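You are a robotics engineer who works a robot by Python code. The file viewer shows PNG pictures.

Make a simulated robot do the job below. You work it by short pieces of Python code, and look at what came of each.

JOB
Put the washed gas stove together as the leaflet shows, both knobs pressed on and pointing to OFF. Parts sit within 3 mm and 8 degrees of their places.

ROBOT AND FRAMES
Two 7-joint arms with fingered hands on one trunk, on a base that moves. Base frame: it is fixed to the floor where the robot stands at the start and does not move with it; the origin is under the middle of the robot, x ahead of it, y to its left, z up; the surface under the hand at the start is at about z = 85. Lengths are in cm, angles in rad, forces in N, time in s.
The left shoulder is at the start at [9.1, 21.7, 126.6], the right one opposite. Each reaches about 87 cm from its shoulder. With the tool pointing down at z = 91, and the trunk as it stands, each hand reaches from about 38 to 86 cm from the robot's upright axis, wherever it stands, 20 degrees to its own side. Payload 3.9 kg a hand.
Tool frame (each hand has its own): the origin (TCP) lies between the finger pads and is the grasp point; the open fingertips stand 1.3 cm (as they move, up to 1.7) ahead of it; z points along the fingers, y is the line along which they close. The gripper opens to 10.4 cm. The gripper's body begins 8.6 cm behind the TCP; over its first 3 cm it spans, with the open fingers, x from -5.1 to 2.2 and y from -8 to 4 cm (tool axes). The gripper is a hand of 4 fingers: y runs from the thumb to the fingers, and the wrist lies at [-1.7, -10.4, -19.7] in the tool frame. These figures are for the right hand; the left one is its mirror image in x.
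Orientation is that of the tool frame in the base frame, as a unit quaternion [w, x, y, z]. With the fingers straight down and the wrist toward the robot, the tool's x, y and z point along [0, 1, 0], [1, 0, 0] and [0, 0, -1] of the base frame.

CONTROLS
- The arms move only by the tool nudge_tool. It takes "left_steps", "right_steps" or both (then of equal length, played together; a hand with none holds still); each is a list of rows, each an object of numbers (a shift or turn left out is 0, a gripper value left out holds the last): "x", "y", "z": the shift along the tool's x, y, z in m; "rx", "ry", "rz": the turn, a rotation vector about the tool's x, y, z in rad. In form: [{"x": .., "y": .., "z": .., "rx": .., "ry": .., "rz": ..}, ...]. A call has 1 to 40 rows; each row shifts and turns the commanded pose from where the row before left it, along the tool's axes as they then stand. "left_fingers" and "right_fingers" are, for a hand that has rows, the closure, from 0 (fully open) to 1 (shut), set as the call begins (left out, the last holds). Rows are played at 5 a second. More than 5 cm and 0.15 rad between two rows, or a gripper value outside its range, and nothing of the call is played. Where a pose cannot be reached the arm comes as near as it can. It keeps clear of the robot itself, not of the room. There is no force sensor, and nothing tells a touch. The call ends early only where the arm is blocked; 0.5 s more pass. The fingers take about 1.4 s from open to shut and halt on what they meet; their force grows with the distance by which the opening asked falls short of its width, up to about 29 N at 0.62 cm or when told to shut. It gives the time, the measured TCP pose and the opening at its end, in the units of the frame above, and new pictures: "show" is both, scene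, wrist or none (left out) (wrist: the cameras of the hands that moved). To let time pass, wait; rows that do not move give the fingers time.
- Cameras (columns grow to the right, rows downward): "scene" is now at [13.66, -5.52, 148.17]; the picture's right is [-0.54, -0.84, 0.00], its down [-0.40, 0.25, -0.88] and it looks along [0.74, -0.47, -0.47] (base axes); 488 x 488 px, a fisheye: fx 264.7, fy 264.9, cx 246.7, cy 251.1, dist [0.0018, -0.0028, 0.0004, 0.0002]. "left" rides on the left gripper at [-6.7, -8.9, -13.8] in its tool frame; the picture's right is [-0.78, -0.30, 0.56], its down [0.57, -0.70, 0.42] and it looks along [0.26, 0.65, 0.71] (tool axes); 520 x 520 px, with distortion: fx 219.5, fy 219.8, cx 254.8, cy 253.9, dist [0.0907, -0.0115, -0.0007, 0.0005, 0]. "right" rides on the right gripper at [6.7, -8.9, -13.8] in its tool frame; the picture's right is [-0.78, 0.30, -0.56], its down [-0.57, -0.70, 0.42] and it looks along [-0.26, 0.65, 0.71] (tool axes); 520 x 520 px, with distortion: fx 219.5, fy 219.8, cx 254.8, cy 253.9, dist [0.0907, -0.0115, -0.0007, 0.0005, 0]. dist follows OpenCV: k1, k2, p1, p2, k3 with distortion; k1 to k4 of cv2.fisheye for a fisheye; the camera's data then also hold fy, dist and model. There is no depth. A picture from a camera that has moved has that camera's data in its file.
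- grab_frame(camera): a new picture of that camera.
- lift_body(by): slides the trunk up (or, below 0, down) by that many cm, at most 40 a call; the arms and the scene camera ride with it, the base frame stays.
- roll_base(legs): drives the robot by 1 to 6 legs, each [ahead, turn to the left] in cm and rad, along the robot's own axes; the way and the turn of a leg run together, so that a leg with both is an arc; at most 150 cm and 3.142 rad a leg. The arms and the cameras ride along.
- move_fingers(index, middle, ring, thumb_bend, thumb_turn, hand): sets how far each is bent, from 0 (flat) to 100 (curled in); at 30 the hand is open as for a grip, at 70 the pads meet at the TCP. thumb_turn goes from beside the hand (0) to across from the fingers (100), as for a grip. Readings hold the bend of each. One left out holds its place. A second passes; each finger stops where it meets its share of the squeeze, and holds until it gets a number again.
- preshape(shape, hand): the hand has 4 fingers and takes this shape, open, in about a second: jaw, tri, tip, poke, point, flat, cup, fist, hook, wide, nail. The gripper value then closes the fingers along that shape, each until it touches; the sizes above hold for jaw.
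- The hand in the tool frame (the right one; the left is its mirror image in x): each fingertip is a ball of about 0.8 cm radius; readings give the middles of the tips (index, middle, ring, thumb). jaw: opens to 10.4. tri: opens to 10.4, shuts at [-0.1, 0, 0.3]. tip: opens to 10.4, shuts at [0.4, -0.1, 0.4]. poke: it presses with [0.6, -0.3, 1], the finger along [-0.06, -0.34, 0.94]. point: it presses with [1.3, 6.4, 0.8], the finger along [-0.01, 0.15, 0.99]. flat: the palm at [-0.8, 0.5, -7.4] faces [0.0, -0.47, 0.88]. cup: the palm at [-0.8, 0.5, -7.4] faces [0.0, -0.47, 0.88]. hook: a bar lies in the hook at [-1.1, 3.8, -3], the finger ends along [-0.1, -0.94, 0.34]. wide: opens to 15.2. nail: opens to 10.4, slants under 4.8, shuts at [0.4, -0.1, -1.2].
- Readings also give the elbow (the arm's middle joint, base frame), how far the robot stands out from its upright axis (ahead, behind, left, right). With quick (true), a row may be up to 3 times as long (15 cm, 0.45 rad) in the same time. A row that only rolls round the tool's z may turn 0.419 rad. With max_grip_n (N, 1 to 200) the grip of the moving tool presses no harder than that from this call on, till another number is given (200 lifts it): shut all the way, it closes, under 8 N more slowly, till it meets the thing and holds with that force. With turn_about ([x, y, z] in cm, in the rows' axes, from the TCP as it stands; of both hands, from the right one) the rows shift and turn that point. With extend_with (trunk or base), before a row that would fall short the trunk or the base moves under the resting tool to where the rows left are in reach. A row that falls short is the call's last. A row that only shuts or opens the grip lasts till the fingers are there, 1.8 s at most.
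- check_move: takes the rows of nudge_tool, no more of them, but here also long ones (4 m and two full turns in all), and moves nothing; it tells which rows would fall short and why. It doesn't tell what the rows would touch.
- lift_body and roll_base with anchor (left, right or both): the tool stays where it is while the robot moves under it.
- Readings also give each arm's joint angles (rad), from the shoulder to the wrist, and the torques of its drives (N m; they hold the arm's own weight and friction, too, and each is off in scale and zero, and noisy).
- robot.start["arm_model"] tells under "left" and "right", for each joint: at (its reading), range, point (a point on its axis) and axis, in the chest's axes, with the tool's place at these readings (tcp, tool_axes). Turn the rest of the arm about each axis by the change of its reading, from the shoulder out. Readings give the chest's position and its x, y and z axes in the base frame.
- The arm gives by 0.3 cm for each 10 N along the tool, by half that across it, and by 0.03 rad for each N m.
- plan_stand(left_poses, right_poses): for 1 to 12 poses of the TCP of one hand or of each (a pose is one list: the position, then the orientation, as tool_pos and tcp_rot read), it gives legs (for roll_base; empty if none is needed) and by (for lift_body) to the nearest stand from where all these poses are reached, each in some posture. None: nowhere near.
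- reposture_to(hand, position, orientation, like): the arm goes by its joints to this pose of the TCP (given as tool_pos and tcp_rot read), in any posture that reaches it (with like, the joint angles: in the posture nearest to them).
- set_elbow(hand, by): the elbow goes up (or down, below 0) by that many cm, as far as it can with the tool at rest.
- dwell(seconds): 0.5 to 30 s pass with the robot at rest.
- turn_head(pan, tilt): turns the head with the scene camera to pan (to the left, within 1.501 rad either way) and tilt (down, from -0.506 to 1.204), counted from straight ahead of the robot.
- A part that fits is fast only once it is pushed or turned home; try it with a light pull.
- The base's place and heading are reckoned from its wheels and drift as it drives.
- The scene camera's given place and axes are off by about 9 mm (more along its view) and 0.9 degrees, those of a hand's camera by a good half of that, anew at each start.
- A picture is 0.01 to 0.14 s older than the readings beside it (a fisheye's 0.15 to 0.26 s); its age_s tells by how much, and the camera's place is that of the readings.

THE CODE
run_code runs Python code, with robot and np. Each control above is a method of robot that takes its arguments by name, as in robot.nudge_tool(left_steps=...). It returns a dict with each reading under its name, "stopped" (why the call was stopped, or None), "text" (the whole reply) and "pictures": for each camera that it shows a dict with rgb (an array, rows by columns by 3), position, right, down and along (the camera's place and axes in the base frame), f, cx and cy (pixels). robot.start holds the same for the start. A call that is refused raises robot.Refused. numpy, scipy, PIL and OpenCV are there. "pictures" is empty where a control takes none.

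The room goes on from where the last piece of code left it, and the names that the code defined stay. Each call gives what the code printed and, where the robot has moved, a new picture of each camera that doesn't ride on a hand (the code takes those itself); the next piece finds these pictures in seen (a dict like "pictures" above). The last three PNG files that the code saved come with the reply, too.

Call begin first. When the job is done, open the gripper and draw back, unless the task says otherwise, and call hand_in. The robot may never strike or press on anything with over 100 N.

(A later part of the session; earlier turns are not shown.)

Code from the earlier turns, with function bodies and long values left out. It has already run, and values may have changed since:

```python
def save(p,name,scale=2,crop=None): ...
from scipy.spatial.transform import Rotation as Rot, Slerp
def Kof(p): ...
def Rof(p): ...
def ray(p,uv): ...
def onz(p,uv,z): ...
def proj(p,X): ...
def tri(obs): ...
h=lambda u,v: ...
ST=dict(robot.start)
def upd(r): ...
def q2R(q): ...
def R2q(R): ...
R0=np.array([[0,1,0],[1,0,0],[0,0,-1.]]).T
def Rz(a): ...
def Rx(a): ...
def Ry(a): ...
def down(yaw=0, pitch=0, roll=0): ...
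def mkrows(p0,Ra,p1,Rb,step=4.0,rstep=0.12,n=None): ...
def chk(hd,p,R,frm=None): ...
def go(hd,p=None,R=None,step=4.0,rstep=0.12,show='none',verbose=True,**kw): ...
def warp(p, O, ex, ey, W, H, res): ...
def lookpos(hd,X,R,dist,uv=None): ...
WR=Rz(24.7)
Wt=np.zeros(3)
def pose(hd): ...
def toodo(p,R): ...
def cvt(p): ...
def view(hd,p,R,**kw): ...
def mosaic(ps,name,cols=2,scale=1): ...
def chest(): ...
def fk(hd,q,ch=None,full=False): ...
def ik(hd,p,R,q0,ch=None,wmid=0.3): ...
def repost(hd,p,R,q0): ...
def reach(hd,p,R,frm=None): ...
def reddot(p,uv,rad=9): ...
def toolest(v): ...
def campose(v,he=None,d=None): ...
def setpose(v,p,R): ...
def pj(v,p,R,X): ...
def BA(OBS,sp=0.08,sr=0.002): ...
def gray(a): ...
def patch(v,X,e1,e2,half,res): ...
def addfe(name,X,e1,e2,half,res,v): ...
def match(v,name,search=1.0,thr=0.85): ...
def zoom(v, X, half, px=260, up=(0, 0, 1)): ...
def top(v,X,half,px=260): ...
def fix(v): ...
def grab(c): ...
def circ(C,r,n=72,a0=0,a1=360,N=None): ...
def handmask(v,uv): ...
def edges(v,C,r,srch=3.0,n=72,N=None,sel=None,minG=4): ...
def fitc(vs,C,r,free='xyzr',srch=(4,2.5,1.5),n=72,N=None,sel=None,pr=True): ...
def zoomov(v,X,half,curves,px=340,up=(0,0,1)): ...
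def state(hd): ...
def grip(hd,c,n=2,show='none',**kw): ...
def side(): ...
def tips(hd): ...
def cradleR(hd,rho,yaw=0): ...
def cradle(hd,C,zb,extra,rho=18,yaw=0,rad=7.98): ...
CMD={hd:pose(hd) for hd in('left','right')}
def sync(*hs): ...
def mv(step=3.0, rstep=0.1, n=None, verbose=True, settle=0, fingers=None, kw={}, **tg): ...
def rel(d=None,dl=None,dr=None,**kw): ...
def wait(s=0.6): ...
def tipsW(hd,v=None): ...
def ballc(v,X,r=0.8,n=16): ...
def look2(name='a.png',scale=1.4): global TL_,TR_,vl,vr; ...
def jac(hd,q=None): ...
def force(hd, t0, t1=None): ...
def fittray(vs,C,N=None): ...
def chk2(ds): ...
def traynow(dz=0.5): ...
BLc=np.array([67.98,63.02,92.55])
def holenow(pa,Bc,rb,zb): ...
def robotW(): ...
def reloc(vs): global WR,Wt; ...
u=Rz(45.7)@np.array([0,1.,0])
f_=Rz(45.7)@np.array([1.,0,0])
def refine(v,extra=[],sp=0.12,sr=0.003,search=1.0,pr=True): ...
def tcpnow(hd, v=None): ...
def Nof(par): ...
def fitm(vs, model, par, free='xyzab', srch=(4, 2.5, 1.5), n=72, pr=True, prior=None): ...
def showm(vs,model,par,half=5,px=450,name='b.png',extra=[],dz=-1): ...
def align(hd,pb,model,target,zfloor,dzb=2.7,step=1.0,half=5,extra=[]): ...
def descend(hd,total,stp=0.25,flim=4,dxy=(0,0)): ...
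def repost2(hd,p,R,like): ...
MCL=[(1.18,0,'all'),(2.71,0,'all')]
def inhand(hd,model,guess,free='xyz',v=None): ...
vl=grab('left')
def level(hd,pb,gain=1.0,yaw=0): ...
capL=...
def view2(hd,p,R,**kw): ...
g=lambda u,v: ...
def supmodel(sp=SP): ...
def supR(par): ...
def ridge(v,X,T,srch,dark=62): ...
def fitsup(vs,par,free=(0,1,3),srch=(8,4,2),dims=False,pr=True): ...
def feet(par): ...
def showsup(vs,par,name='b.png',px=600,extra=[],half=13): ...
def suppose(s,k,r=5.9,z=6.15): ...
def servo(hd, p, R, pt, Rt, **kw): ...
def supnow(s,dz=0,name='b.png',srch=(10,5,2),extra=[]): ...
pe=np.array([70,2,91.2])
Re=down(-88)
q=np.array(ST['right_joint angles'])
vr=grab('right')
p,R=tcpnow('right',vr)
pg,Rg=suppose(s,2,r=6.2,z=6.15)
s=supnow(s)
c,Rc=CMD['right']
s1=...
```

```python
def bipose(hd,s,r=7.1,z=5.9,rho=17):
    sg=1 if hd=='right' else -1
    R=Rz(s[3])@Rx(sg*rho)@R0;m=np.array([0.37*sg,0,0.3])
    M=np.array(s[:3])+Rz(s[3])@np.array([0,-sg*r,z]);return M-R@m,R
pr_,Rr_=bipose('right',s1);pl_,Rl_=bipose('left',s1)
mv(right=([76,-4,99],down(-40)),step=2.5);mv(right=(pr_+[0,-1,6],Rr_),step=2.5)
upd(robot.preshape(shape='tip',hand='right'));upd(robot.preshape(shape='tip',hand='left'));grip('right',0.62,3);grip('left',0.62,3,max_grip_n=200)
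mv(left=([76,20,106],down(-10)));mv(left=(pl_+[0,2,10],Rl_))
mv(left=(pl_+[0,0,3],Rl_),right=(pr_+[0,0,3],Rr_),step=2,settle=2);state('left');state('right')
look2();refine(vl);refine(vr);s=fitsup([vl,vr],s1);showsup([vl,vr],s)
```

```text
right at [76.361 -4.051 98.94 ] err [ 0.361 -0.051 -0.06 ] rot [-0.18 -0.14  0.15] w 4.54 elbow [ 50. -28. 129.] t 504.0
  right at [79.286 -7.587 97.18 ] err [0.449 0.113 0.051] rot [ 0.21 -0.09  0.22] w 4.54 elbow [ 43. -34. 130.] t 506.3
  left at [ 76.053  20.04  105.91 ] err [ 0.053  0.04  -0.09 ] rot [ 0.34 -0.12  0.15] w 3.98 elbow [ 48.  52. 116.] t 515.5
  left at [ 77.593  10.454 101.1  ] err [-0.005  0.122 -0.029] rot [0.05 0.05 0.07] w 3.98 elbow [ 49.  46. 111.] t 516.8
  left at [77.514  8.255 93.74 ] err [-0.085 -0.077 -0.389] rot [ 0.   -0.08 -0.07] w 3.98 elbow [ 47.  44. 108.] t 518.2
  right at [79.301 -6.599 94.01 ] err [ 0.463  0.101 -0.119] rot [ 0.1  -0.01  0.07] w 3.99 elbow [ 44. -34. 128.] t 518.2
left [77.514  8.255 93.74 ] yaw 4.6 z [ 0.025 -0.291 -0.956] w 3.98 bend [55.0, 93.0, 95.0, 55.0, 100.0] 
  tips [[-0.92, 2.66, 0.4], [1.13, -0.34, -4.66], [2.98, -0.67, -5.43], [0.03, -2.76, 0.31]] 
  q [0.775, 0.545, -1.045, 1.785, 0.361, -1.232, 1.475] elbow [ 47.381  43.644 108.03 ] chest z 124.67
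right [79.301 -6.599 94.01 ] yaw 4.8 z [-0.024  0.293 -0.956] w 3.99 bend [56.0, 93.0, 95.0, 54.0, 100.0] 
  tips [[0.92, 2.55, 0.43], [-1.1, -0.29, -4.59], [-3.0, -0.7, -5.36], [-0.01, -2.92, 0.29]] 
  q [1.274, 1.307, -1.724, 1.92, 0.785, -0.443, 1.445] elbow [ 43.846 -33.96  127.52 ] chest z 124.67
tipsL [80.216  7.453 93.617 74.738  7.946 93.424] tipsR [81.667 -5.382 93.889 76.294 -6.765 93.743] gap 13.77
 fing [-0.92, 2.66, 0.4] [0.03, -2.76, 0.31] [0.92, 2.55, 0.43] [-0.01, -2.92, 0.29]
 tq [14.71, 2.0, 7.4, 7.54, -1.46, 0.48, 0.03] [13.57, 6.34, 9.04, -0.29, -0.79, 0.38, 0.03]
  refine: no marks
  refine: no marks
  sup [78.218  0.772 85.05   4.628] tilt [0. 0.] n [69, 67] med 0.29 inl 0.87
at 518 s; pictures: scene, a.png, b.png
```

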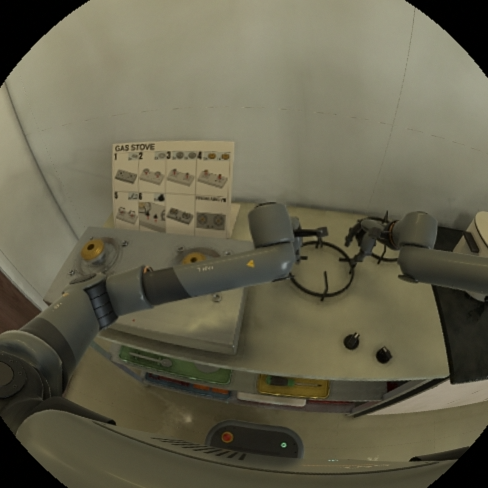

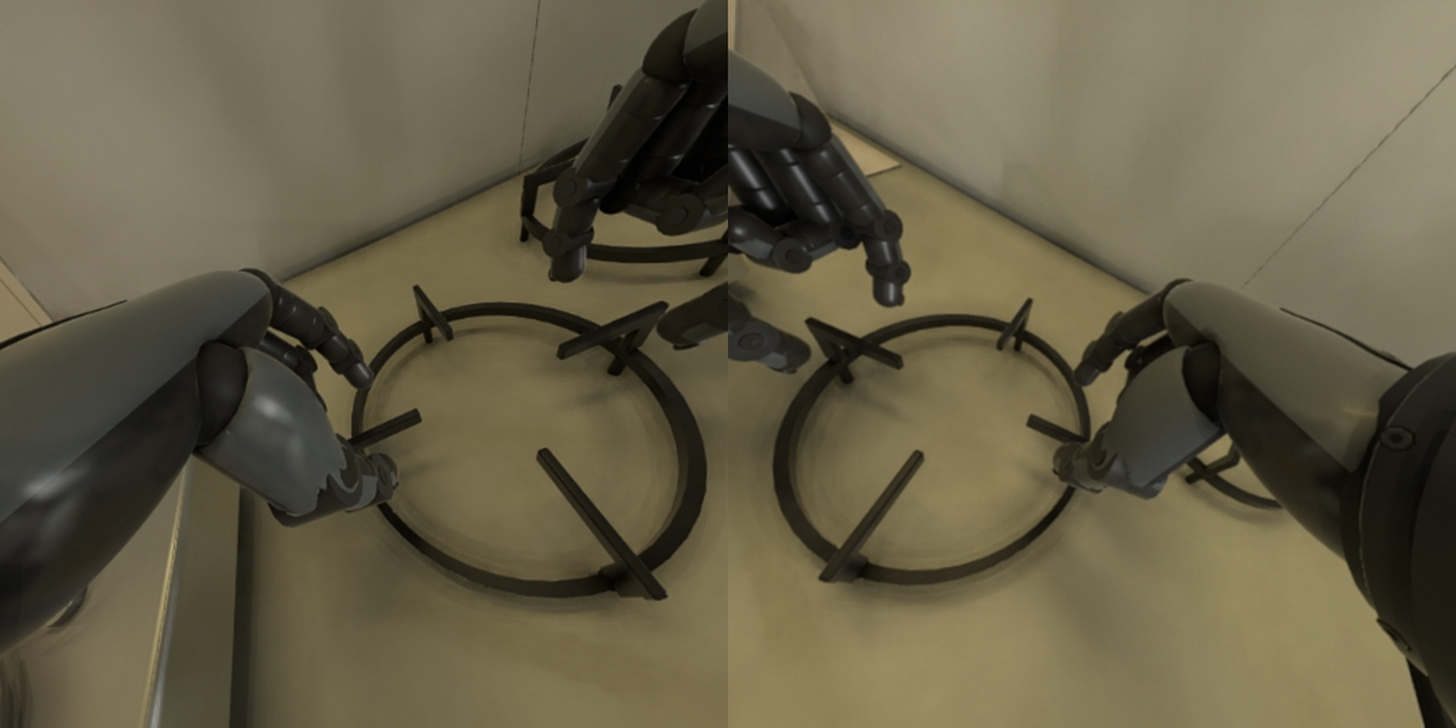

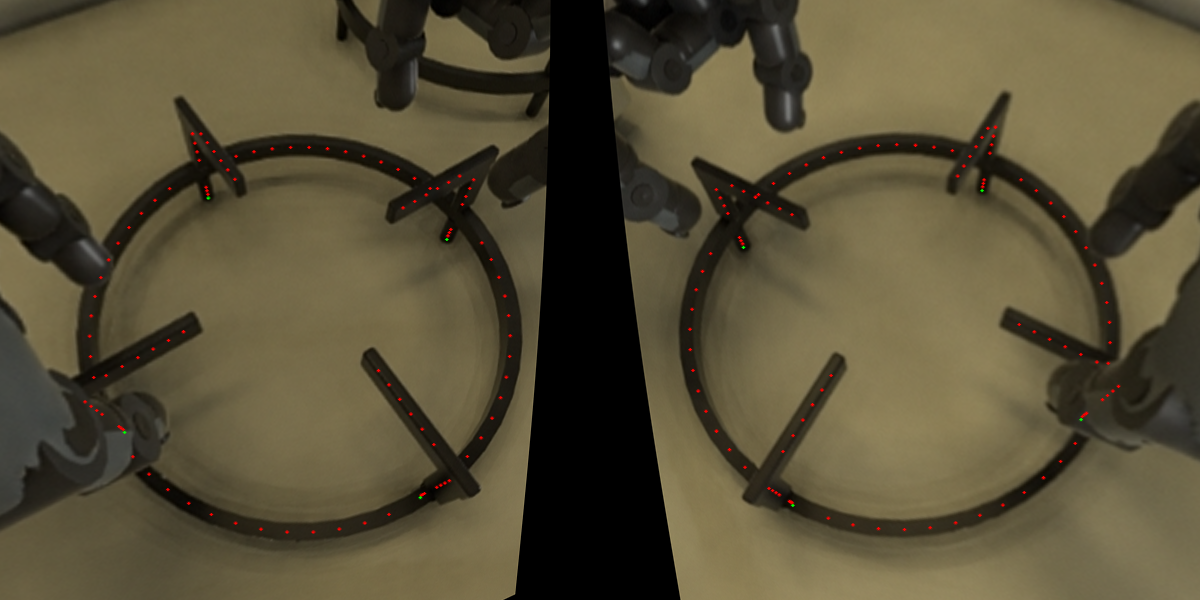

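```python
upd(robot.set_elbow(hand='right',by=-12));upd(robot.set_elbow(hand='left',by=6));print(ST['right_joint angles'],ST['left_joint angles'])
def bigrab(s):
    look2(None);s=fitsup([vl,vr],s);tg={}
    for hd,v in(('left',vl),('right',vr)):
        p,R=tcpnow(hd,v);pt,Rt=bipose(hd,s);c,Rc=CMD[hd];tg[hd]=(c+pt-p,Rt@R.T@Rc)
    mv(**tg,step=0.8,settle=2)
    mv(left=(None,None),right=(None,None),n=2,fingers=dict(left=0.85,right=0.85),verbose=False)
    mv(left=(None,None),right=(None,None),n=1,settle=3,fingers=dict(left=1,right=1),verbose=False);wait(0.5)
    return s
s=bigrab(s);s0=supnow(s,name=None,srch=(4,2))
tl0=list(ST['left_joint torques']);tr0=list(ST['right_joint torques'])
rel([0,0,2],step=0.3,settle=2);s=supnow(s0,np.array([0,0,2]));print(force('left',tl0),force('right',tr0))
```

```text
[0.627, 1.127, -0.883, 1.909, 0.853, -0.808, 1.004] [0.995, 0.686, -1.297, 1.813, 0.475, -1.119, 1.696]
tipsL [80.248  7.474 93.624 74.77   7.965 93.43 ] tipsR [81.678 -5.403 93.905 76.305 -6.787 93.759] gap 13.81
 fing [-0.92, 2.66, 0.4] [0.03, -2.76, 0.31] [0.92, 2.55, 0.43] [-0.01, -2.92, 0.29]
 tq [14.88, 2.67, 8.25, 5.09, -1.39, 0.35, 0.02] [12.54, 6.97, 9.35, 2.29, -1.1, 0.64, 0.02]
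  sup [78.193  0.796 85.05   4.551] tilt [0. 0.] n [68, 63] med 0.32 inl 0.86 
  left at [77.971  8.457 91.18 ] err [ 0.294  0.061 -0.34 ] rot [ 0.08 -0.11  0.04] w 3.98 elbow [ 50.  46. 113.] t 522.2
  right at [78.754 -6.798 91.19 ] err [ 0.345  0.004 -0.025] rot [ 0.22 -0.06  0.31] w 3.99 elbow [ 40. -34. 114.] t 522.2
tipsL [78.561  7.723 90.953 77.035  8.393 90.952] tipsR [79.294 -6.009 90.863 77.962 -6.945 90.88 ] gap 14.54
 fing [-0.61, 0.54, 0.42] [0.16, -0.92, 0.19] [0.65, 0.59, 0.39] [-0.14, -0.81, 0.13]
 tq [15.85, 4.07, 8.31, 5.1, -1.62, 0.14, -0.07] [13.2, 8.58, 9.93, 2.31, -1.35, 0.48, -0.19]
  sup [78.237  0.76  84.967  3.924] tilt [-0.3 -0.6] n [53, 62] med 0.26 inl 0.81 
  feet z [85.064 84.911 84.869 85.022]
  left at [77.85   8.434 93.57 ] err [0.173 0.038 0.05 ] rot [0.13 0.07 0.59] w 0.0 elbow [ 50.  46. 114.] t 528.5
  right at [78.804 -6.764 93.07 ] err [ 0.395  0.038 -0.145] rot [ 0.26 -0.16 -0.12] w 0.06 elbow [ 40. -34. 115.] t 528.5
tipsL [78.452  7.691 93.238 76.925  8.359 93.235] tipsR [79.235 -6.046 92.897 77.902 -6.982 92.91 ] gap 14.54
 fing [-0.61, 0.54, 0.42] [0.16, -0.92, 0.19] [0.65, 0.59, 0.39] [-0.14, -0.81, 0.13]
 tq [17.18, 4.91, 8.95, 4.91, -1.64, 0.21, -0.21] [13.38, 8.66, 10.22, 1.94, -1.4, 0.44, -0.19]
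  sup [78.249  0.769 87.145  3.86 ] tilt [ 0.5 -0.9] n [54, 62] med 0.36 inl 0.78 
  feet z [87.301 87.222 86.989 87.069]
[0.1 0.7 1.6] [ 0.6 -0.3 -0.1]
at 529 s; pictures: scene, b.png
```

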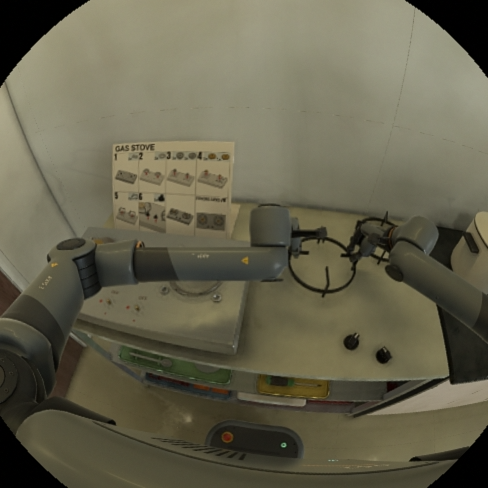

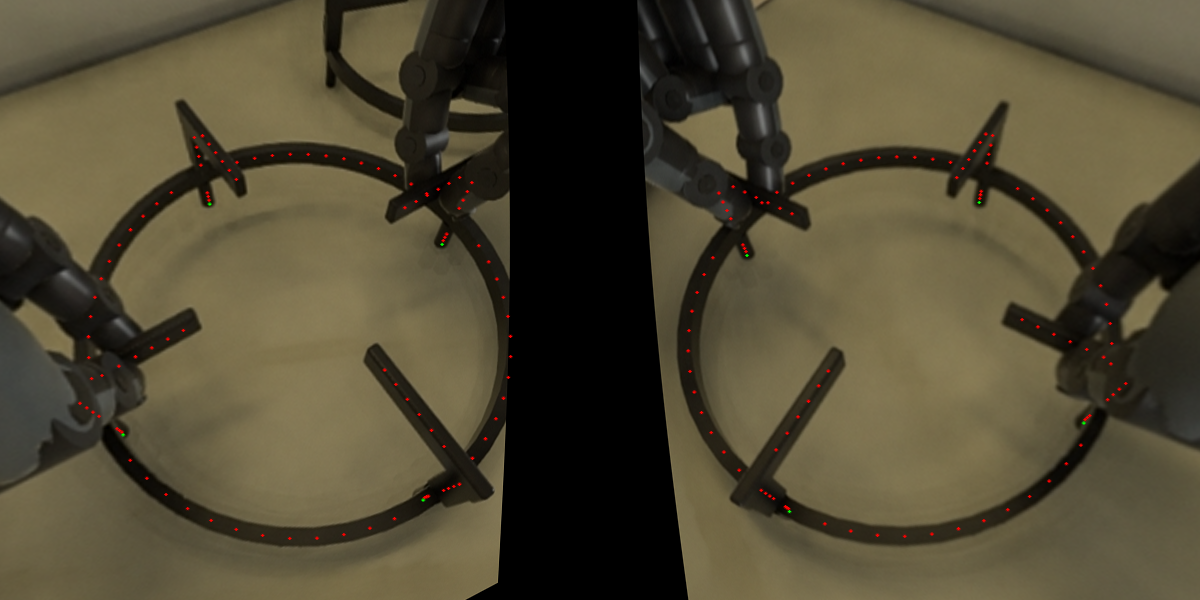

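```python
def rigid(c,d,D=np.eye(3),**kw):
    c=np.array(c,float);return mv(**{hd:(c+D@(CMD[hd][0]-c)+np.array(d,float),D@CMD[hd][1]) for hd in('left','right')},**kw)
if chk2([[0,0,12],[0,10.7,0],[11,0,0],[0,0,-6]]):
    rel([0,0,12],step=0.9,settle=1);s=supnow(s,np.array([0,0,12]),name=None)
    d=np.array([78,11.5,s[2]])-s[:3];rigid(s[:3],d,Rz(-s[3]),step=0.8,settle=1);s[3]=0;s=supnow(s,d);print(robotW());state('left');state('right')
```

```text
every row is in reach
  left at [ 77.652   8.551 105.36 ] err [-0.025  0.155 -0.16 ] rot [ 0.23 -0.05  0.19] w 0.0 elbow [ 52.  46. 119.] t 531.9
  right at [ 78.753  -6.655 105.1  ] err [ 0.345  0.147 -0.115] rot [ 0.16 -0.1  -0.11] w 0.02 elbow [ 41. -36. 120.] t 531.9
tipsL [ 78.355   7.823 105.121  76.789   8.416 105.163] tipsR [ 79.257  -5.893 104.997  77.89   -6.635 104.885] gap 14.38
 fing [-0.61, 0.54, 0.42] [0.07, -0.97, 0.17] [0.65, 0.59, 0.39] [0.01, -0.83, 0.31]
 tq [16.44, 4.92, 8.92, 4.5, -1.8, 0.29, -0.09] [13.82, 7.77, 10.62, 0.67, -1.42, 0.6, -0.14]
  sup [78.25   0.907 99.169  3.732] tilt [ 0.4 -1.1] n [55, 65] med 0.24 inl 0.89 
  feet z [99.346 99.215 98.993 99.124]
  left at [ 78.116  19.092 105.47 ] err [ 0.2    0.082 -0.05 ] rot [ 0.3  -0.09  0.27] w 0.0 elbow [ 46.  55. 121.] t 535.9
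  right at [ 78.016   3.812 105.25 ] err [0.36  0.016 0.035] rot [0.05 0.02 0.4 ] w 0.03 elbow [ 46. -31. 117.] t 535.9
tipsL [ 78.673  18.411 105.26   77.148  19.104 105.303] tipsR [ 78.572   4.609 105.021  77.015   3.902 104.881] gap 14.50
 fing [-0.61, 0.54, 0.42] [0.07, -0.97, 0.17] [0.65, 0.59, 0.39] [-0.04, -0.98, 0.33]
 tq [16.04, 5.15, 9.68, 4.41, -1.57, 0.85, -0.05] [14.83, 4.91, 10.19, 2.58, -1.33, 0.91, -0.07]
  sup [78.07  11.526 99.17  -0.117] tilt [ 0.5 -1.4] n [59, 59] med 0.40 inl 0.75 
  feet z [99.392 99.246 98.948 99.095]
(array([17.829, 11.496]), np.float64(-0.01471438136514747))
left [ 78.116  19.092 105.47 ] yaw 1.1 z [ 0.007 -0.289 -0.957] w 0.0 bend [70.0, 100.0, 100.0, 69.0, 100.0] 
  tips [[-0.61, 0.54, 0.42], [1.09, -0.21, -5.71], [2.92, -0.48, -6.32], [0.07, -0.97, 0.17]] 
  q [1.018, 1.079, -1.049, 2.073, 0.846, -1.115, 1.419] elbow [ 46.483  54.576 121.33 ] chest z 124.95
right [ 78.016   3.812 105.25 ] yaw 1.1 z [-0.007  0.291 -0.957] w 0.03 bend [70.0, 100.0, 100.0, 70.0, 100.0] 
  tips [[0.65, 0.59, 0.39], [-1.13, -0.23, -5.66], [-2.97, -0.35, -6.4], [-0.04, -0.98, 0.33]] 
  q [0.874, 0.995, -0.883, 2.058, 0.819, -1.183, 1.286] elbow [ 46.112 -30.677 117.46 ] chest z 124.95
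at 536 s; pictures: scene, b.png
```

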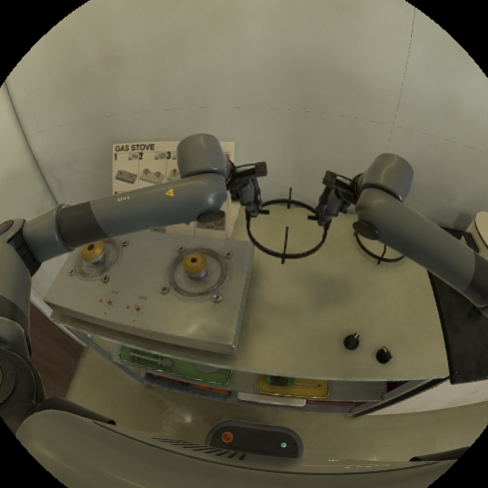

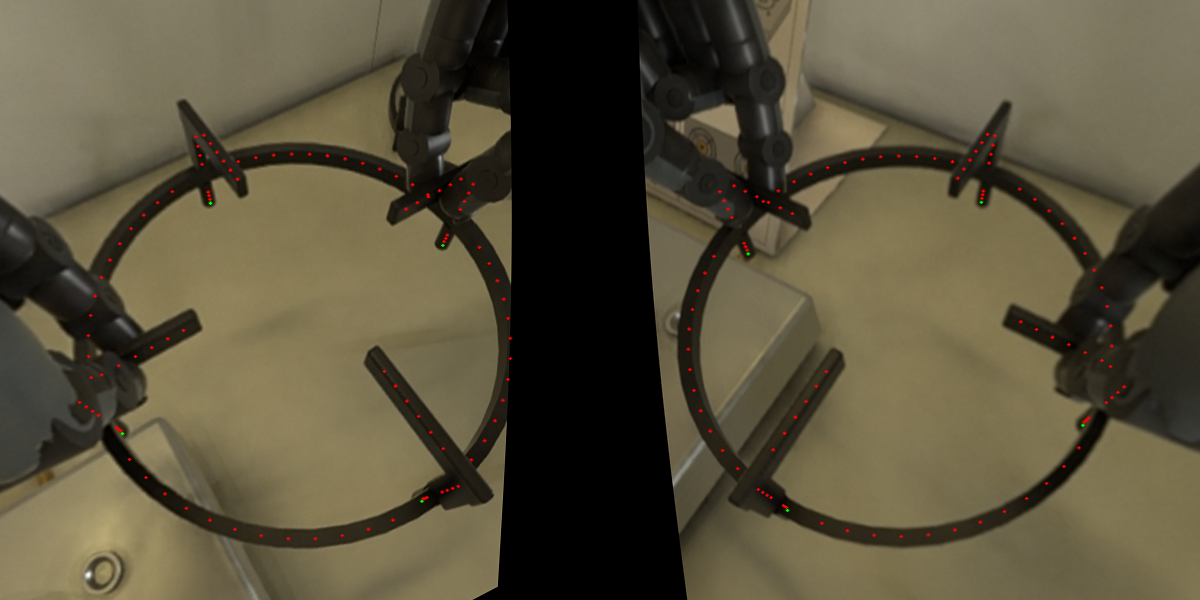

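```python
def turnbase(a,s=None):
    c0,h0=robotW();r=upd(robot.roll_base(legs=[[0,a]]));wait(0.6);c1,h1=robotW();print(r['stopped'],c1,h1);sync()
    if s is not None:
        D=Rz(h1-h0);s=s.copy();s[:3]=D@(s[:3]-np.r_[c0,0])+np.r_[c1,0];s[3]+=h1-h0;s[4:]=(D@np.r_[s[4:],0])[:2]
    return s
def reloc2(s=None):
    look2()
    for v in(vl,vr): refine(v,search=2.5,sp=1,sr=0.02)
    W0,t0=WR.copy(),Wt.copy();reloc([vl,vr]);D=WR@W0.T
    if s is not None: s=s.copy();s[:3]=D@(s[:3]-t0)+Wt;s[3]+=np.degrees(np.arctan2(D[1,0],D[0,0]))
    look2(None);refine(vl);refine(vr);print(robotW());return s
s=turnbase(0.79,s);s=reloc2(s);s=supnow(s)
```

```text
None [18.188 11.388] 44.84788097737831
tipsL [ 56.31   58.914 105.305  54.74   58.333 105.349] tipsR [ 65.869  49.229 105.08   65.299  47.786 105.097] gap 10.12
 fing [-0.61, 0.54, 0.42] [0.07, -0.97, 0.17] [0.65, 0.59, 0.39] [0.08, -0.84, 0.2]
 tq [15.93, 5.24, 10.02, 4.21, -1.5, 1.02, 0.0] [15.03, 4.24, 10.18, 2.62, -1.27, 0.91, -0.07]
  refine left 14 med 0.13 max 4.82 [ 0.257 -0.033 -0.076  0.026 -0.063 -0.513]
  refine right 12 med 0.12 max 0.71 [ 0.356 -0.085  0.027 -0.089  0.177 -0.385]
reloc [ 0.306 -0.059 -0.025] -0.44936734158853064
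tipsL [ 56.707  58.839 105.305  55.132  58.271 105.349] tipsR [ 66.19   49.079 105.08   65.608  47.642 105.097] gap 10.19
 fing [-0.61, 0.54, 0.42] [0.07, -0.97, 0.17] [0.65, 0.59, 0.39] [0.08, -0.84, 0.2]
 tq [15.93, 5.24, 10.02, 4.21, -1.5, 1.02, 0.0] [15.03, 4.24, 10.18, 2.62, -1.27, 0.91, -0.07]
  refine left 13 med 0.12 max 0.51 [-0.047  0.017 -0.032  0.02   0.004 -0.079]
  refine right 12 med 0.16 max 0.75 [ 0.044  0.005 -0.013 -0.085  0.111  0.046]
(array([18.213, 11.613]), np.float64(44.39851363578978))
tipsL [ 56.707  58.839 105.305  55.132  58.271 105.349] tipsR [ 66.19   49.079 105.08   65.608  47.642 105.097] gap 10.19
 fing [-0.61, 0.54, 0.42] [0.07, -0.97, 0.17] [0.65, 0.59, 0.39] [0.08, -0.84, 0.2]
 tq [15.93, 5.24, 10.02, 4.21, -1.5, 1.02, 0.0] [15.03, 4.24, 10.18, 2.62, -1.27, 0.91, -0.07]
  sup [61.028 53.601 99.276 44.291] tilt [ 1.1 -0.3] n [55, 62] med 0.18 inl 0.87 
  feet z [99.436 99.377 99.115 99.175]
at 539 s; pictures: scene, a.png, b.png
```

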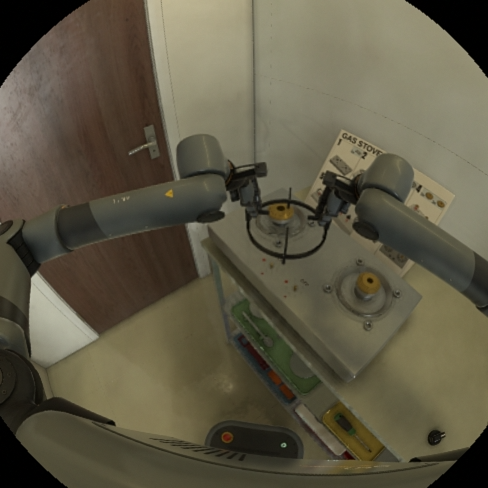

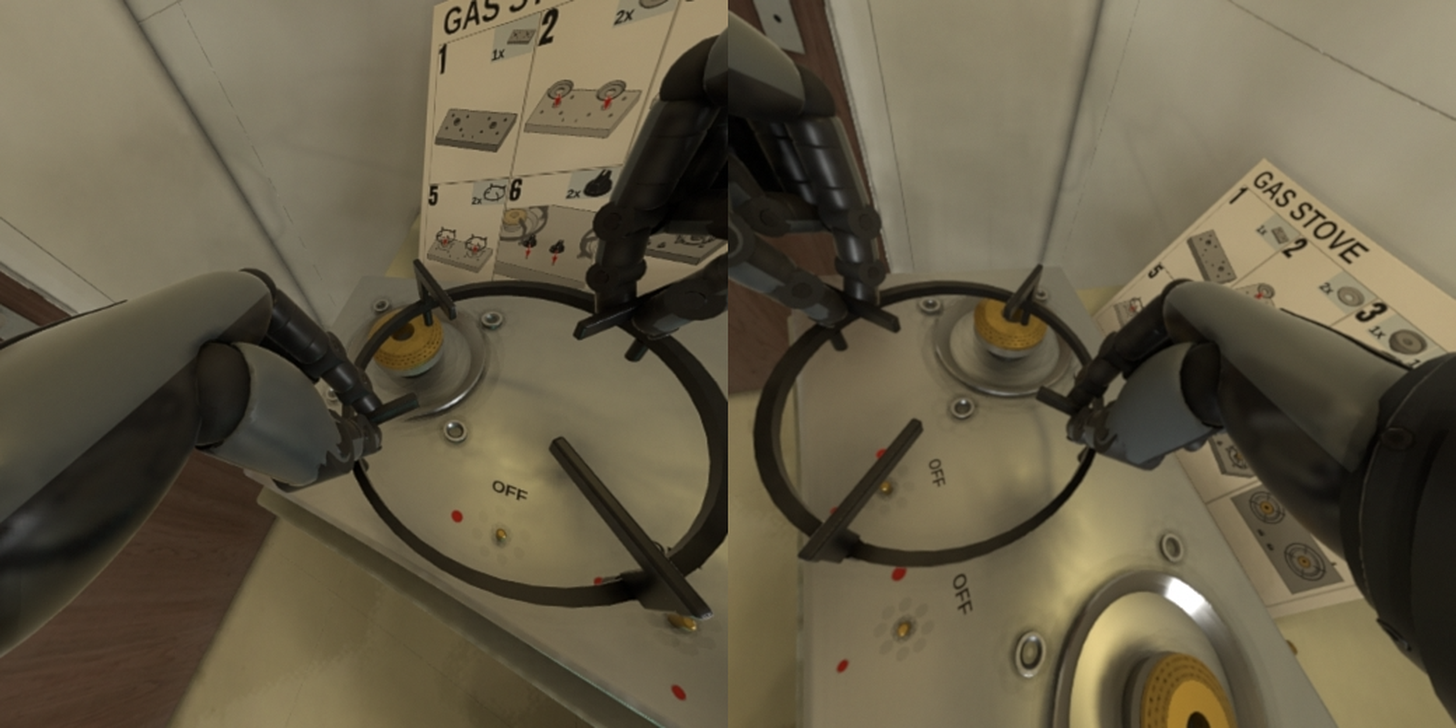

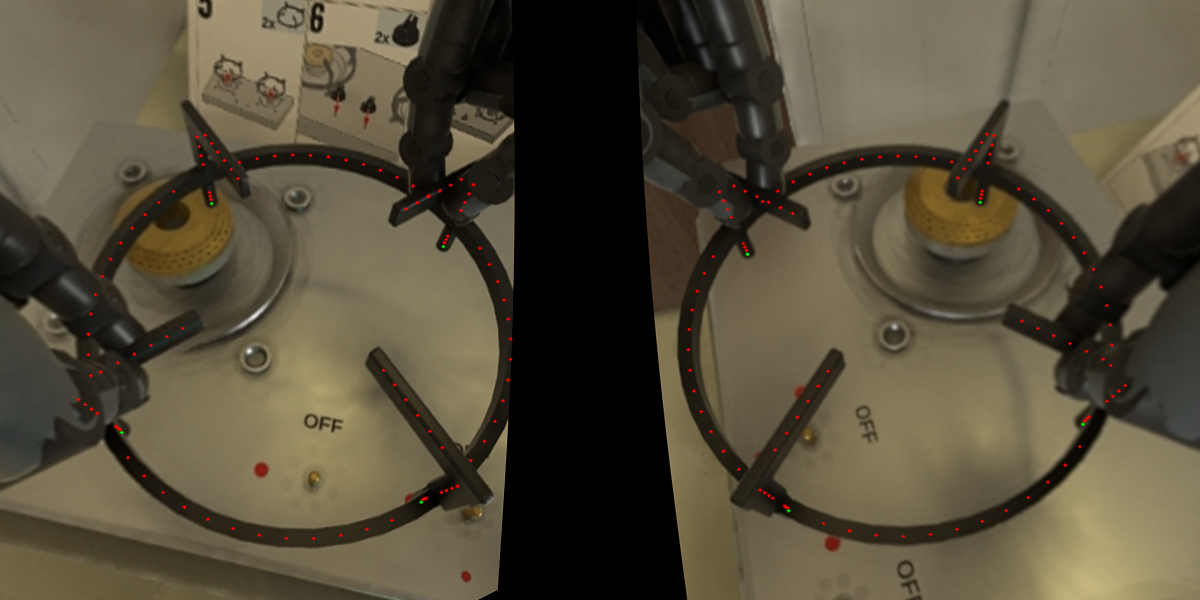

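```python
def socks(Bc,z=93.03): return np.array([Bc*[1,1,0]+Rz(45.2+90*k)@[9.25,0,0]+[0,0,z] for k in range(4)])
def sockc(Bc): return np.concatenate([circ(x,0.7,10) for x in socks(Bc)])
def supto(s,Bc,z,yaw=45.2,step=0.8,lev=1.0):
    D=Rz(yaw-s[3])@Rot.from_rotvec([-s[4]*lev,-s[5]*lev,0]).as_matrix();d=np.r_[Bc[:2],z]-s[:3]
    rigid(s[:3],d,D,step=step,rstep=0.02,settle=2);s=s.copy();s[:3]+=d;s[3]=yaw;s[4:]*=(1-lev)
    s=supnow(s,extra=[sockc(Bc)],srch=(5,3,2));print('  feet - sockets',(feet(s)-socks(Bc))[:,:2].round(2).tolist());return s
s=supto(s,BLc,99.2)
s=supto(s,BLc,94.0)
```

```text
left at [ 62.598  68.72  105.28 ] err [-0.086  0.262 -0.14 ] rot [-0.03  0.37 -0.01] w 0.0 elbow [ 16.  62. 121.] t 542.8
  right at [ 73.429  57.866 105.43 ] err [0.072 0.15  0.183] rot [ 0.11 -0.17  0.11] w 0.01 elbow [ 66.  11. 119.] t 542.8
tipsL [ 63.603  68.56  105.05   62.039  67.965 105.121] tipsR [ 73.257  58.826 105.146  72.774  57.373 104.993] gap 10.16
 fing [-0.61, 0.54, 0.42] [0.07, -0.97, 0.17] [0.65, 0.59, 0.39] [-0.03, -0.79, 0.37]
 tq [19.4, 5.43, 9.74, 4.4, -1.31, 1.13, 0.01] [18.83, 5.03, 10.19, 3.03, -1.25, 0.98, 0.01]
  sup [68.018 63.153 99.229 45.348] tilt [-0.2 -0.5] n [56, 57] med 0.26 inl 0.77 
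  feet z [99.264 99.144 99.194 99.313]
  feet - sockets [[0.02, 0.15], [0.02, 0.12], [0.06, 0.12], [0.05, 0.15]]
  left at [ 62.489  68.55  100.29 ] err [-0.227  0.234  0.03 ] rot [ 0.06  0.24 -0.03] w 0.0 elbow [ 16.  61. 119.] t 545.3
  right at [73.317 57.749 99.85 ] err [-0.042  0.202 -0.099] rot [ 0.19 -0.26  0.11] w 0.0 elbow [ 66.  11. 116.] t 545.3
tipsL [ 63.37   68.434 100.001  61.804  67.846 100.081] tipsR [73.216 58.771 99.676 72.727 57.32  99.521] gap 10.09
 fing [-0.61, 0.54, 0.42] [0.07, -0.97, 0.17] [0.65, 0.59, 0.39] [-0.03, -0.79, 0.37]
 tq [19.11, 7.37, 9.42, 3.64, -1.42, 0.71, -0.09] [18.81, 5.69, 9.88, 2.46, -1.36, 0.62, -0.11]
  sup [67.748 63.11  93.921 45.445] tilt [0.7 0.3] n [54, 62] med 0.25 inl 0.85 
  feet z [93.968 94.045 93.874 93.797]
  feet - sockets [[-0.26, 0.12], [-0.26, 0.06], [-0.2, 0.06], [-0.2, 0.12]]
at 545 s; pictures: scene, b.png
```

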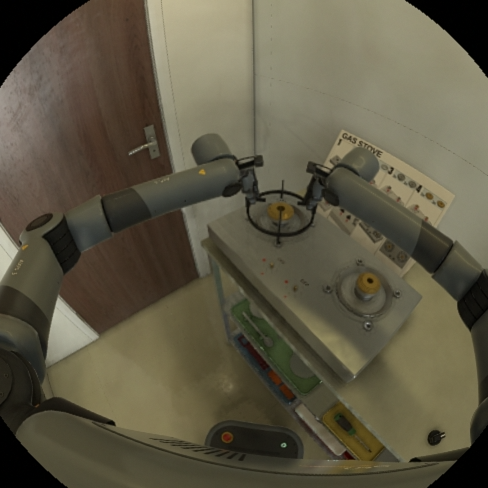

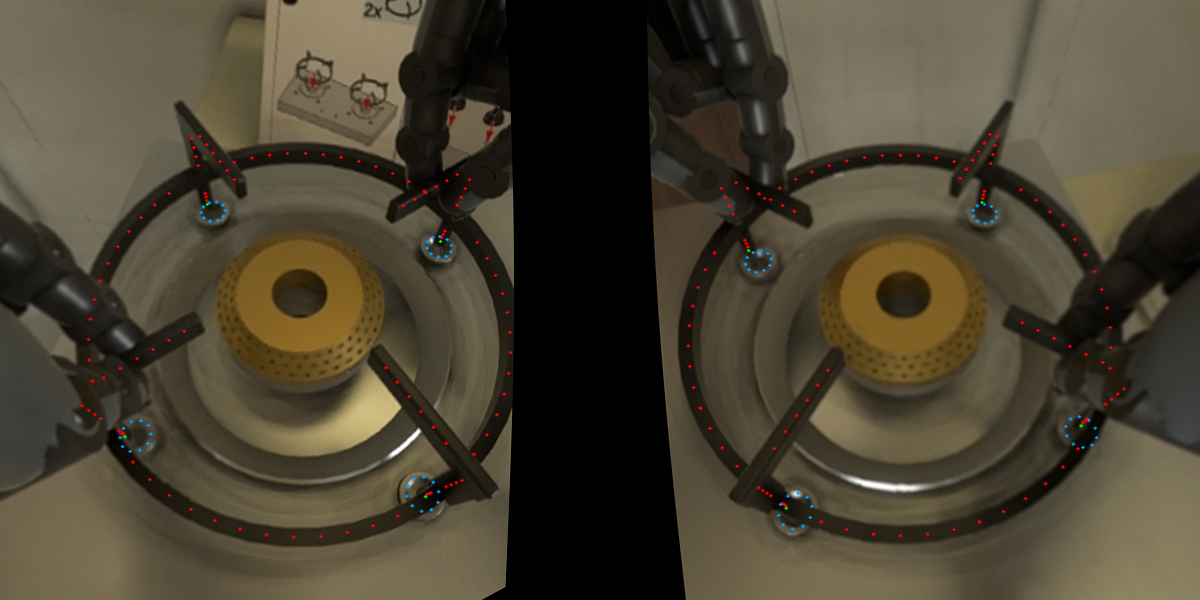

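```python
cc=fitm([vl,vr],MCL,capL,free='xyz',srch=(3,2,1.5));off=cc[:3]-capL[:3];print(off)
Bt=BLc+off*[1,1,0]
s=supto(s,Bt,93.25,step=0.3,lev=0.7)
cc=fitm([vl,vr],MCL,capL,free='xyz',srch=(3,2,1.5));print(cc[:3]-capL[:3])
F_=feet(s);mosaic([zoom(v,F_[k],2,300) for v,k in((vl,0),(vl,3),(vl,1),(vr,0),(vr,1),(vr,3))],'c.png',cols=3)
```

```text
fitm [67.917 63.161 97.266] tilt deg [-0.1  0.7] n 279 med 0.11 inl 0.99
[ 0.007  0.098 -0.031]
  left at [62.704 68.56  99.39 ] err [-0.247  0.157 -0.13 ] rot [0.3  0.04 0.07] w 0.0 elbow [ 16.  61. 119.] t 546.4
  right at [73.472 57.82  99.34 ] err [-0.077  0.233 -0.012] rot [-0.03  0.    0.09] w 0.0 elbow [ 65.  11. 116.] t 546.4
tipsL [63.655 68.406 99.197 62.221 67.799 99.104] tipsR [73.398 58.714 99.087 72.904 57.263 98.949] gap 10.11
 fing [-0.68, 0.49, 0.36] [-0.06, -0.94, 0.3] [0.65, 0.59, 0.39] [-0.03, -0.79, 0.37]
 tq [19.22, 7.23, 9.47, 3.27, -1.61, 0.56, -0.06] [18.24, 6.8, 9.7, 2.14, -1.53, 0.5, -0.12]
  sup [68.013 63.035 93.226 45.238] tilt [0.1 0.2] n [53, 63] med 0.22 inl 0.82 
  feet z [93.205 93.261 93.247 93.191]
  feet - sockets [[0.02, -0.08], [0.02, -0.09], [0.03, -0.09], [0.03, -0.08]]
  fitm [67.943 63.146 97.249] tilt deg [-0.1  0.7] n 278 med 0.11 inl 0.99
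[ 0.032  0.084 -0.047]
at 546 s; pictures: scene, b.png, c.png
```

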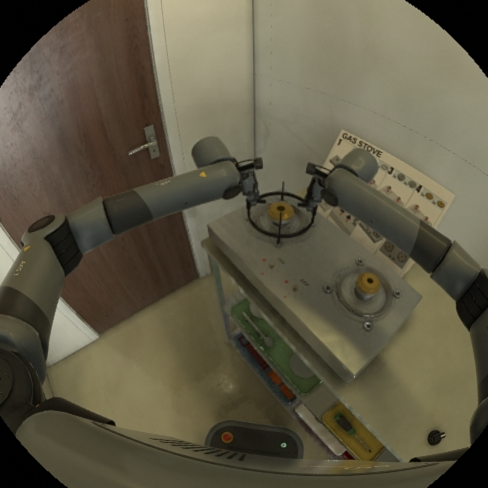

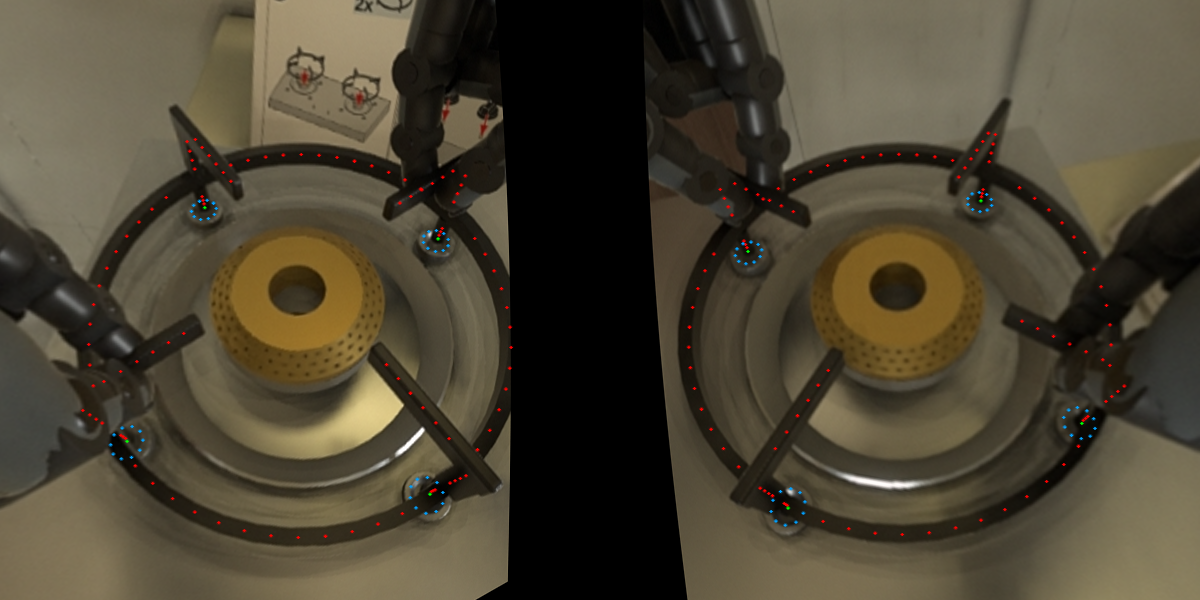

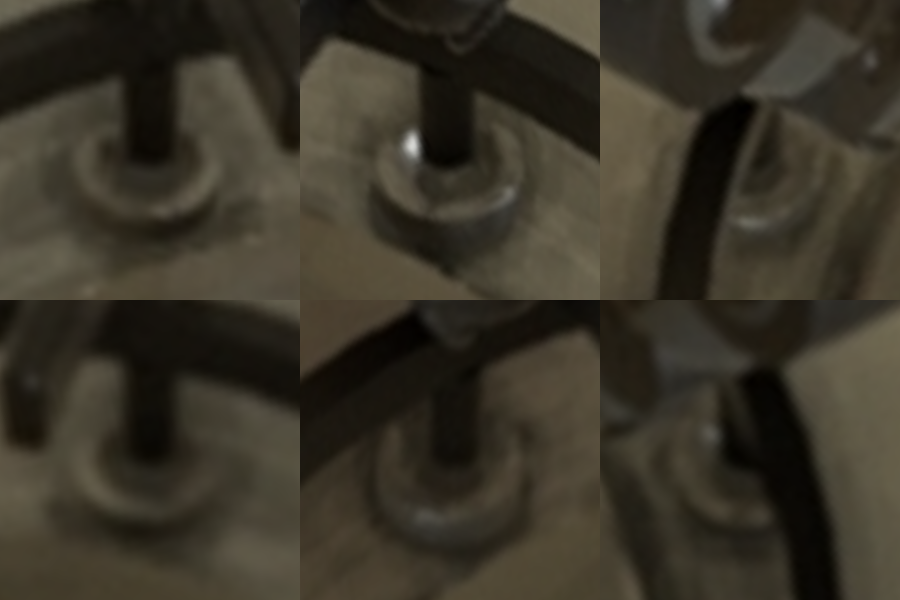

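```python
def bidown(total,stp=0.2,flim=5):
    tl0=list(ST['left_joint torques']);tr0=list(ST['right_joint torques']);done=0
    while done<total-1e-6:
        s_=min(stp,total-done);done+=s_;rel([0,0,-s_],n=1,settle=1,verbose=False)
        a,b=force('left',tl0),force('right',tr0);print('  down %.2f'%done,a,b)
        if a[2]+b[2]<-flim: break
bidown(1.0);s=supnow(s,np.array([0,0,-0.65]),name=None,srch=(4,2))
if feet(s)[:,2].max()<92.8:
    mv(left=(None,None),right=(None,None),n=4,fingers=dict(left=0.65,right=0.65),verbose=False)
    rel([0,0,4],step=1,settle=2);s=supnow(s,srch=(4,2),extra=[sockc(BLc)]);supL=s.copy()
    F_=feet(s);mosaic([zoom(v,F_[k],2,300) for v in(vl,vr) for k in range(4)],'c.png',cols=4)
```

```text
down 0.20 [ 0.2 -0.8 -0. ] [-1.2  0.6 -0.3]
  down 0.40 [-0.3 -0.8  0.6] [-0.8  0.5  0.1]
  down 0.60 [ 0.3 -1.  -0.9] [ 0.4  1.  -0.6]
  down 0.80 [ 0.3 -1.1 -1.2] [ 0.9  1.6 -1.5]
  down 1.00 [ 0.7 -2.1 -5. ] [-0.6  1.3 -4.6]
tipsL [63.745 68.195 98.514 62.233 67.779 98.519] tipsR [73.41  58.723 98.394 72.91  57.275 98.254] gap 9.99
 fing [-0.78, 0.47, 0.43] [-0.01, -0.88, 0.22] [0.65, 0.59, 0.39] [-0.03, -0.79, 0.37]
 tq [16.83, 5.02, 6.66, 3.45, -0.84, 0.21, -0.31] [15.88, 5.22, 7.91, 1.59, -1.1, 0.16, -0.21]
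  sup [68.138 63.03  92.53  45.411] tilt [ 0.1 -0. ] n [48, 63] med 0.38 inl 0.69 
  feet z [92.549 92.538 92.512 92.523]
  left at [ 62.722  68.425 102.43 ] err [-0.23   0.022 -0.09 ] rot [-0.07 -0.01  0.13] w 3.56 elbow [ 15.  61. 120.] t 553.3
  right at [ 73.785  57.688 102.3  ] err [ 0.236  0.101 -0.052] rot [ 0.12 -0.04  0.32] w 3.67 elbow [ 66.  11. 117.] t 553.3
tipsL [ 65.134  69.529 102.175  60.817  66.369 102.189] tipsR [ 74.766  60.211 102.128  71.664  55.749 102.028] gap 9.97
 fing [-0.9, 2.5, 0.47] [0.01, -2.77, 0.32] [0.91, 2.51, 0.38] [0.01, -2.85, 0.36]
 tq [19.17, 5.52, 8.79, 3.18, -1.27, 0.73, 0.04] [17.77, 4.61, 9.15, 2.01, -1.07, 0.54, 0.01]
  sup [68.051 62.955 92.608 45.427] tilt [-0.3  0.3] n [73, 65] med 0.25 inl 0.79 
  feet z [92.546 92.607 92.67  92.61 ]
at 553 s; pictures: scene, b.png, c.png
```

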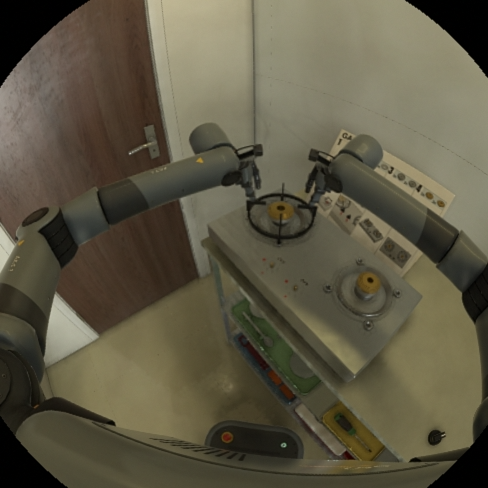

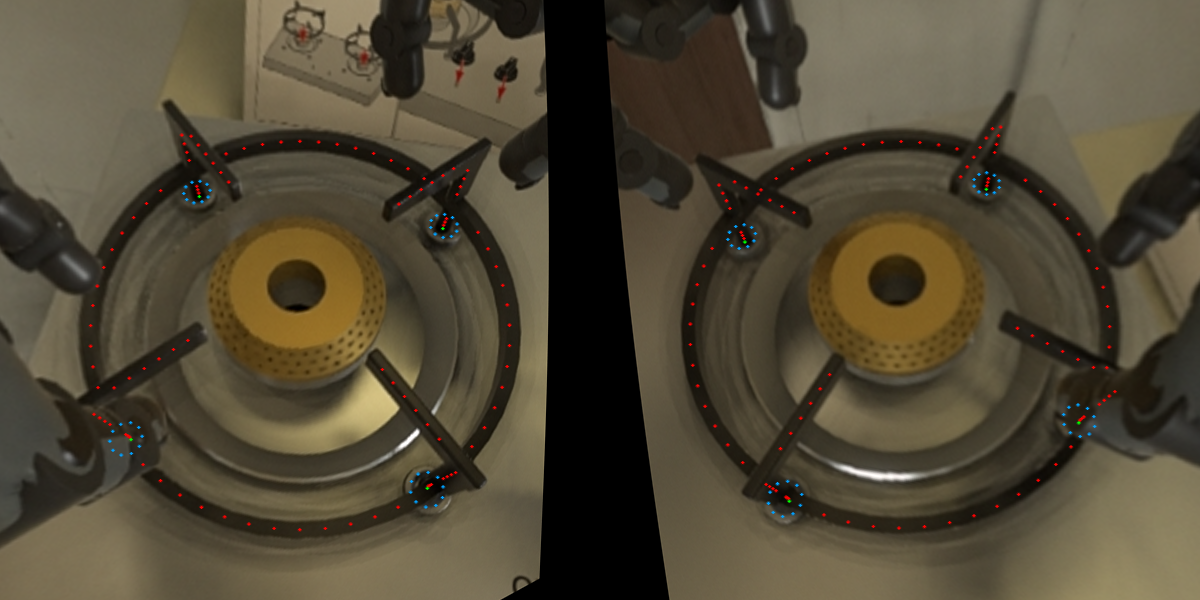

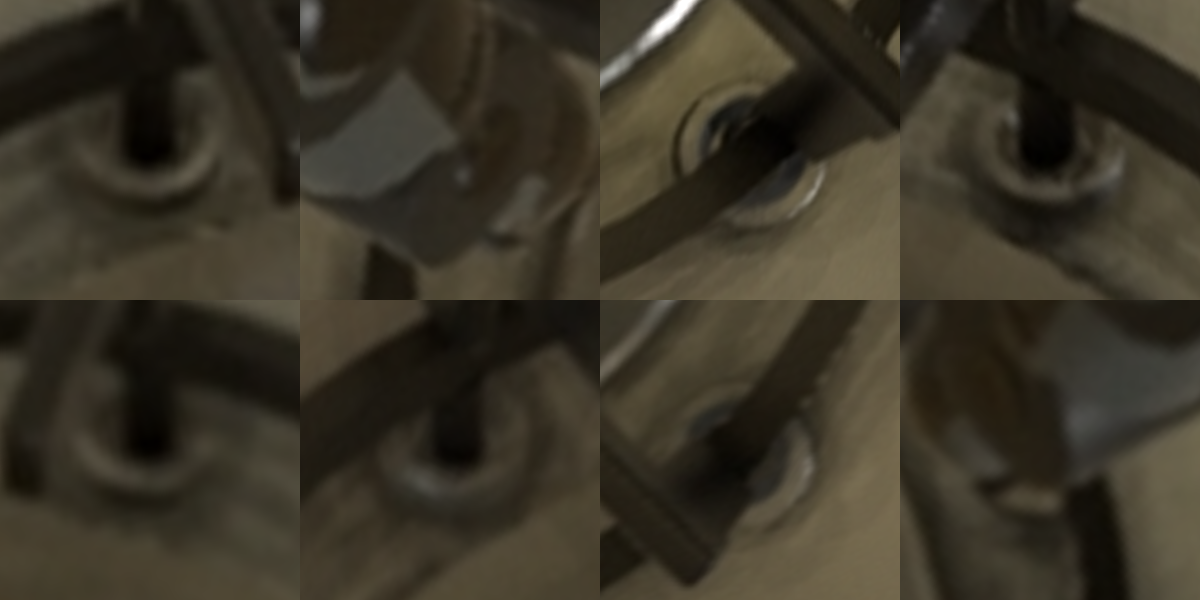

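```python
rel(dl=u*1+[0,0,5],dr=-u*1+[0,0,5],step=2)
mv(left=(CMD['left'][0]-f_*14+u*8+[0,0,2],down(45)),right=(CMD['right'][0]-f_*14-u*8+[0,0,2],down(45)))
turnbase(-0.785)
upd(robot.preshape(shape='jaw',hand='right'));grip('right',0.55,3)
mv(right=([68,12,106],down(25)),left=([72,44,108],down(-5)),settle=2)
reloc2();state('left');state('right')
```

```text
left at [ 62.075  69.24  107.47 ] err [-0.161  0.139 -0.05 ] rot [-0.05 -0.01  0.04] w 3.56 elbow [ 15.  62. 122.] t 554.7
  right at [ 74.468  57.01  107.24 ] err [ 0.203  0.122 -0.112] rot [ 0.1  -0.15  0.32] w 3.67 elbow [ 67.  11. 120.] t 554.7
  left at [ 46.478  64.687 109.63 ] err [-0.254  0.019  0.11 ] rot [0.   0.   0.04] w 3.56 elbow [  3.  62. 126.] t 557.0
  right at [ 70.059  41.59  109.23 ] err [-0.154  0.309 -0.122] rot [ 0.15  0.21 -0.03] w 3.67 elbow [ 68.  -2. 122.] t 557.0
None [18.136 11.71 ] -1.0943352975975835
  right at [ 68.33   11.786 106.03 ] err [ 0.33  -0.214  0.03 ] rot [0.   0.   0.17] w 4.59 elbow [ 49. -27. 118.] t 566.6
  left at [ 72.334  43.903 107.97 ] err [ 0.334 -0.097 -0.03 ] rot [-0.13 -0.19  0.09] w 3.56 elbow [ 31.  61. 133.] t 566.6
tipsL [ 74.782  42.783 107.508  69.634  44.088 107.69 ] tipsR [ 70.631  13.933 105.589  65.338  10.434 105.755] gap 31.25
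 fing [-0.9, 2.5, 0.47] [-0.04, -2.74, 0.27] [0.97, 3.05, 0.45] [0.06, -3.23, 0.29]
 tq [9.09, 8.95, 7.86, 0.13, -1.21, 0.63, 0.05] [13.09, 3.49, 8.89, 1.49, -1.27, 0.29, 0.03]
  refine left 11 med 0.06 max 0.12 [-0.274  0.236 -0.078  0.02   0.001  0.26 ]
  refine right 22 med 0.08 max 0.41 [-0.119  0.155  0.025  0.034  0.149  0.4  ]
reloc [-0.197  0.196 -0.026] 0.329787654614558
tipsL [ 74.489  43.063 107.508  69.334  44.338 107.69 ] tipsR [ 70.505  14.189 105.589  65.232  10.659 105.755] gap 31.28
 fing [-0.9, 2.5, 0.47] [-0.04, -2.74, 0.27] [0.97, 3.05, 0.45] [0.06, -3.23, 0.29]
 tq [9.09, 8.95, 7.86, 0.13, -1.21, 0.63, 0.05] [13.09, 3.49, 8.89, 1.49, -1.27, 0.29, 0.03]
  refine left 11 med 0.07 max 0.12 [ 0.001 -0.006 -0.051  0.03   0.042 -0.025]
  refine right 22 med 0.09 max 0.39 [-0.024 -0.016 -0.008  0.039  0.101  0.056]
(array([18.023, 11.664]), np.float64(-0.8791392020091884))
left [ 72.035  44.168 107.97 ] yaw -4.6 z [ 0.003 -0.002 -1.   ] w 3.56 bend [56.0, 93.0, 95.0, 56.0, 100.0] 
  tips [[-0.9, 2.5, 0.47], [1.11, -0.42, -4.56], [2.99, -0.69, -5.38], [-0.04, -2.74, 0.27]] 
  q [0.827, 1.864, -0.93, 2.269, 1.243, -0.808, 0.855] elbow [ 30.145  61.357 133.4  ] chest z 124.49
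right [ 68.216  12.029 106.03 ] yaw 25.5 z [ 0.  0. -1.] w 4.59 bend [52.0, 52.0, 51.0, 53.0, 100.0] 
  tips [[0.97, 3.05, 0.45], [-1.06, 3.15, 0.43], [-3.17, 3.17, 0.11], [0.06, -3.23, 0.29]] 
  q [1.052, 0.866, -1.049, 2.25, 0.801, -1.389, 1.08] elbow [ 49.222 -26.653 118.35 ] chest z 124.49
at 567 s; pictures: scene, a.png
```

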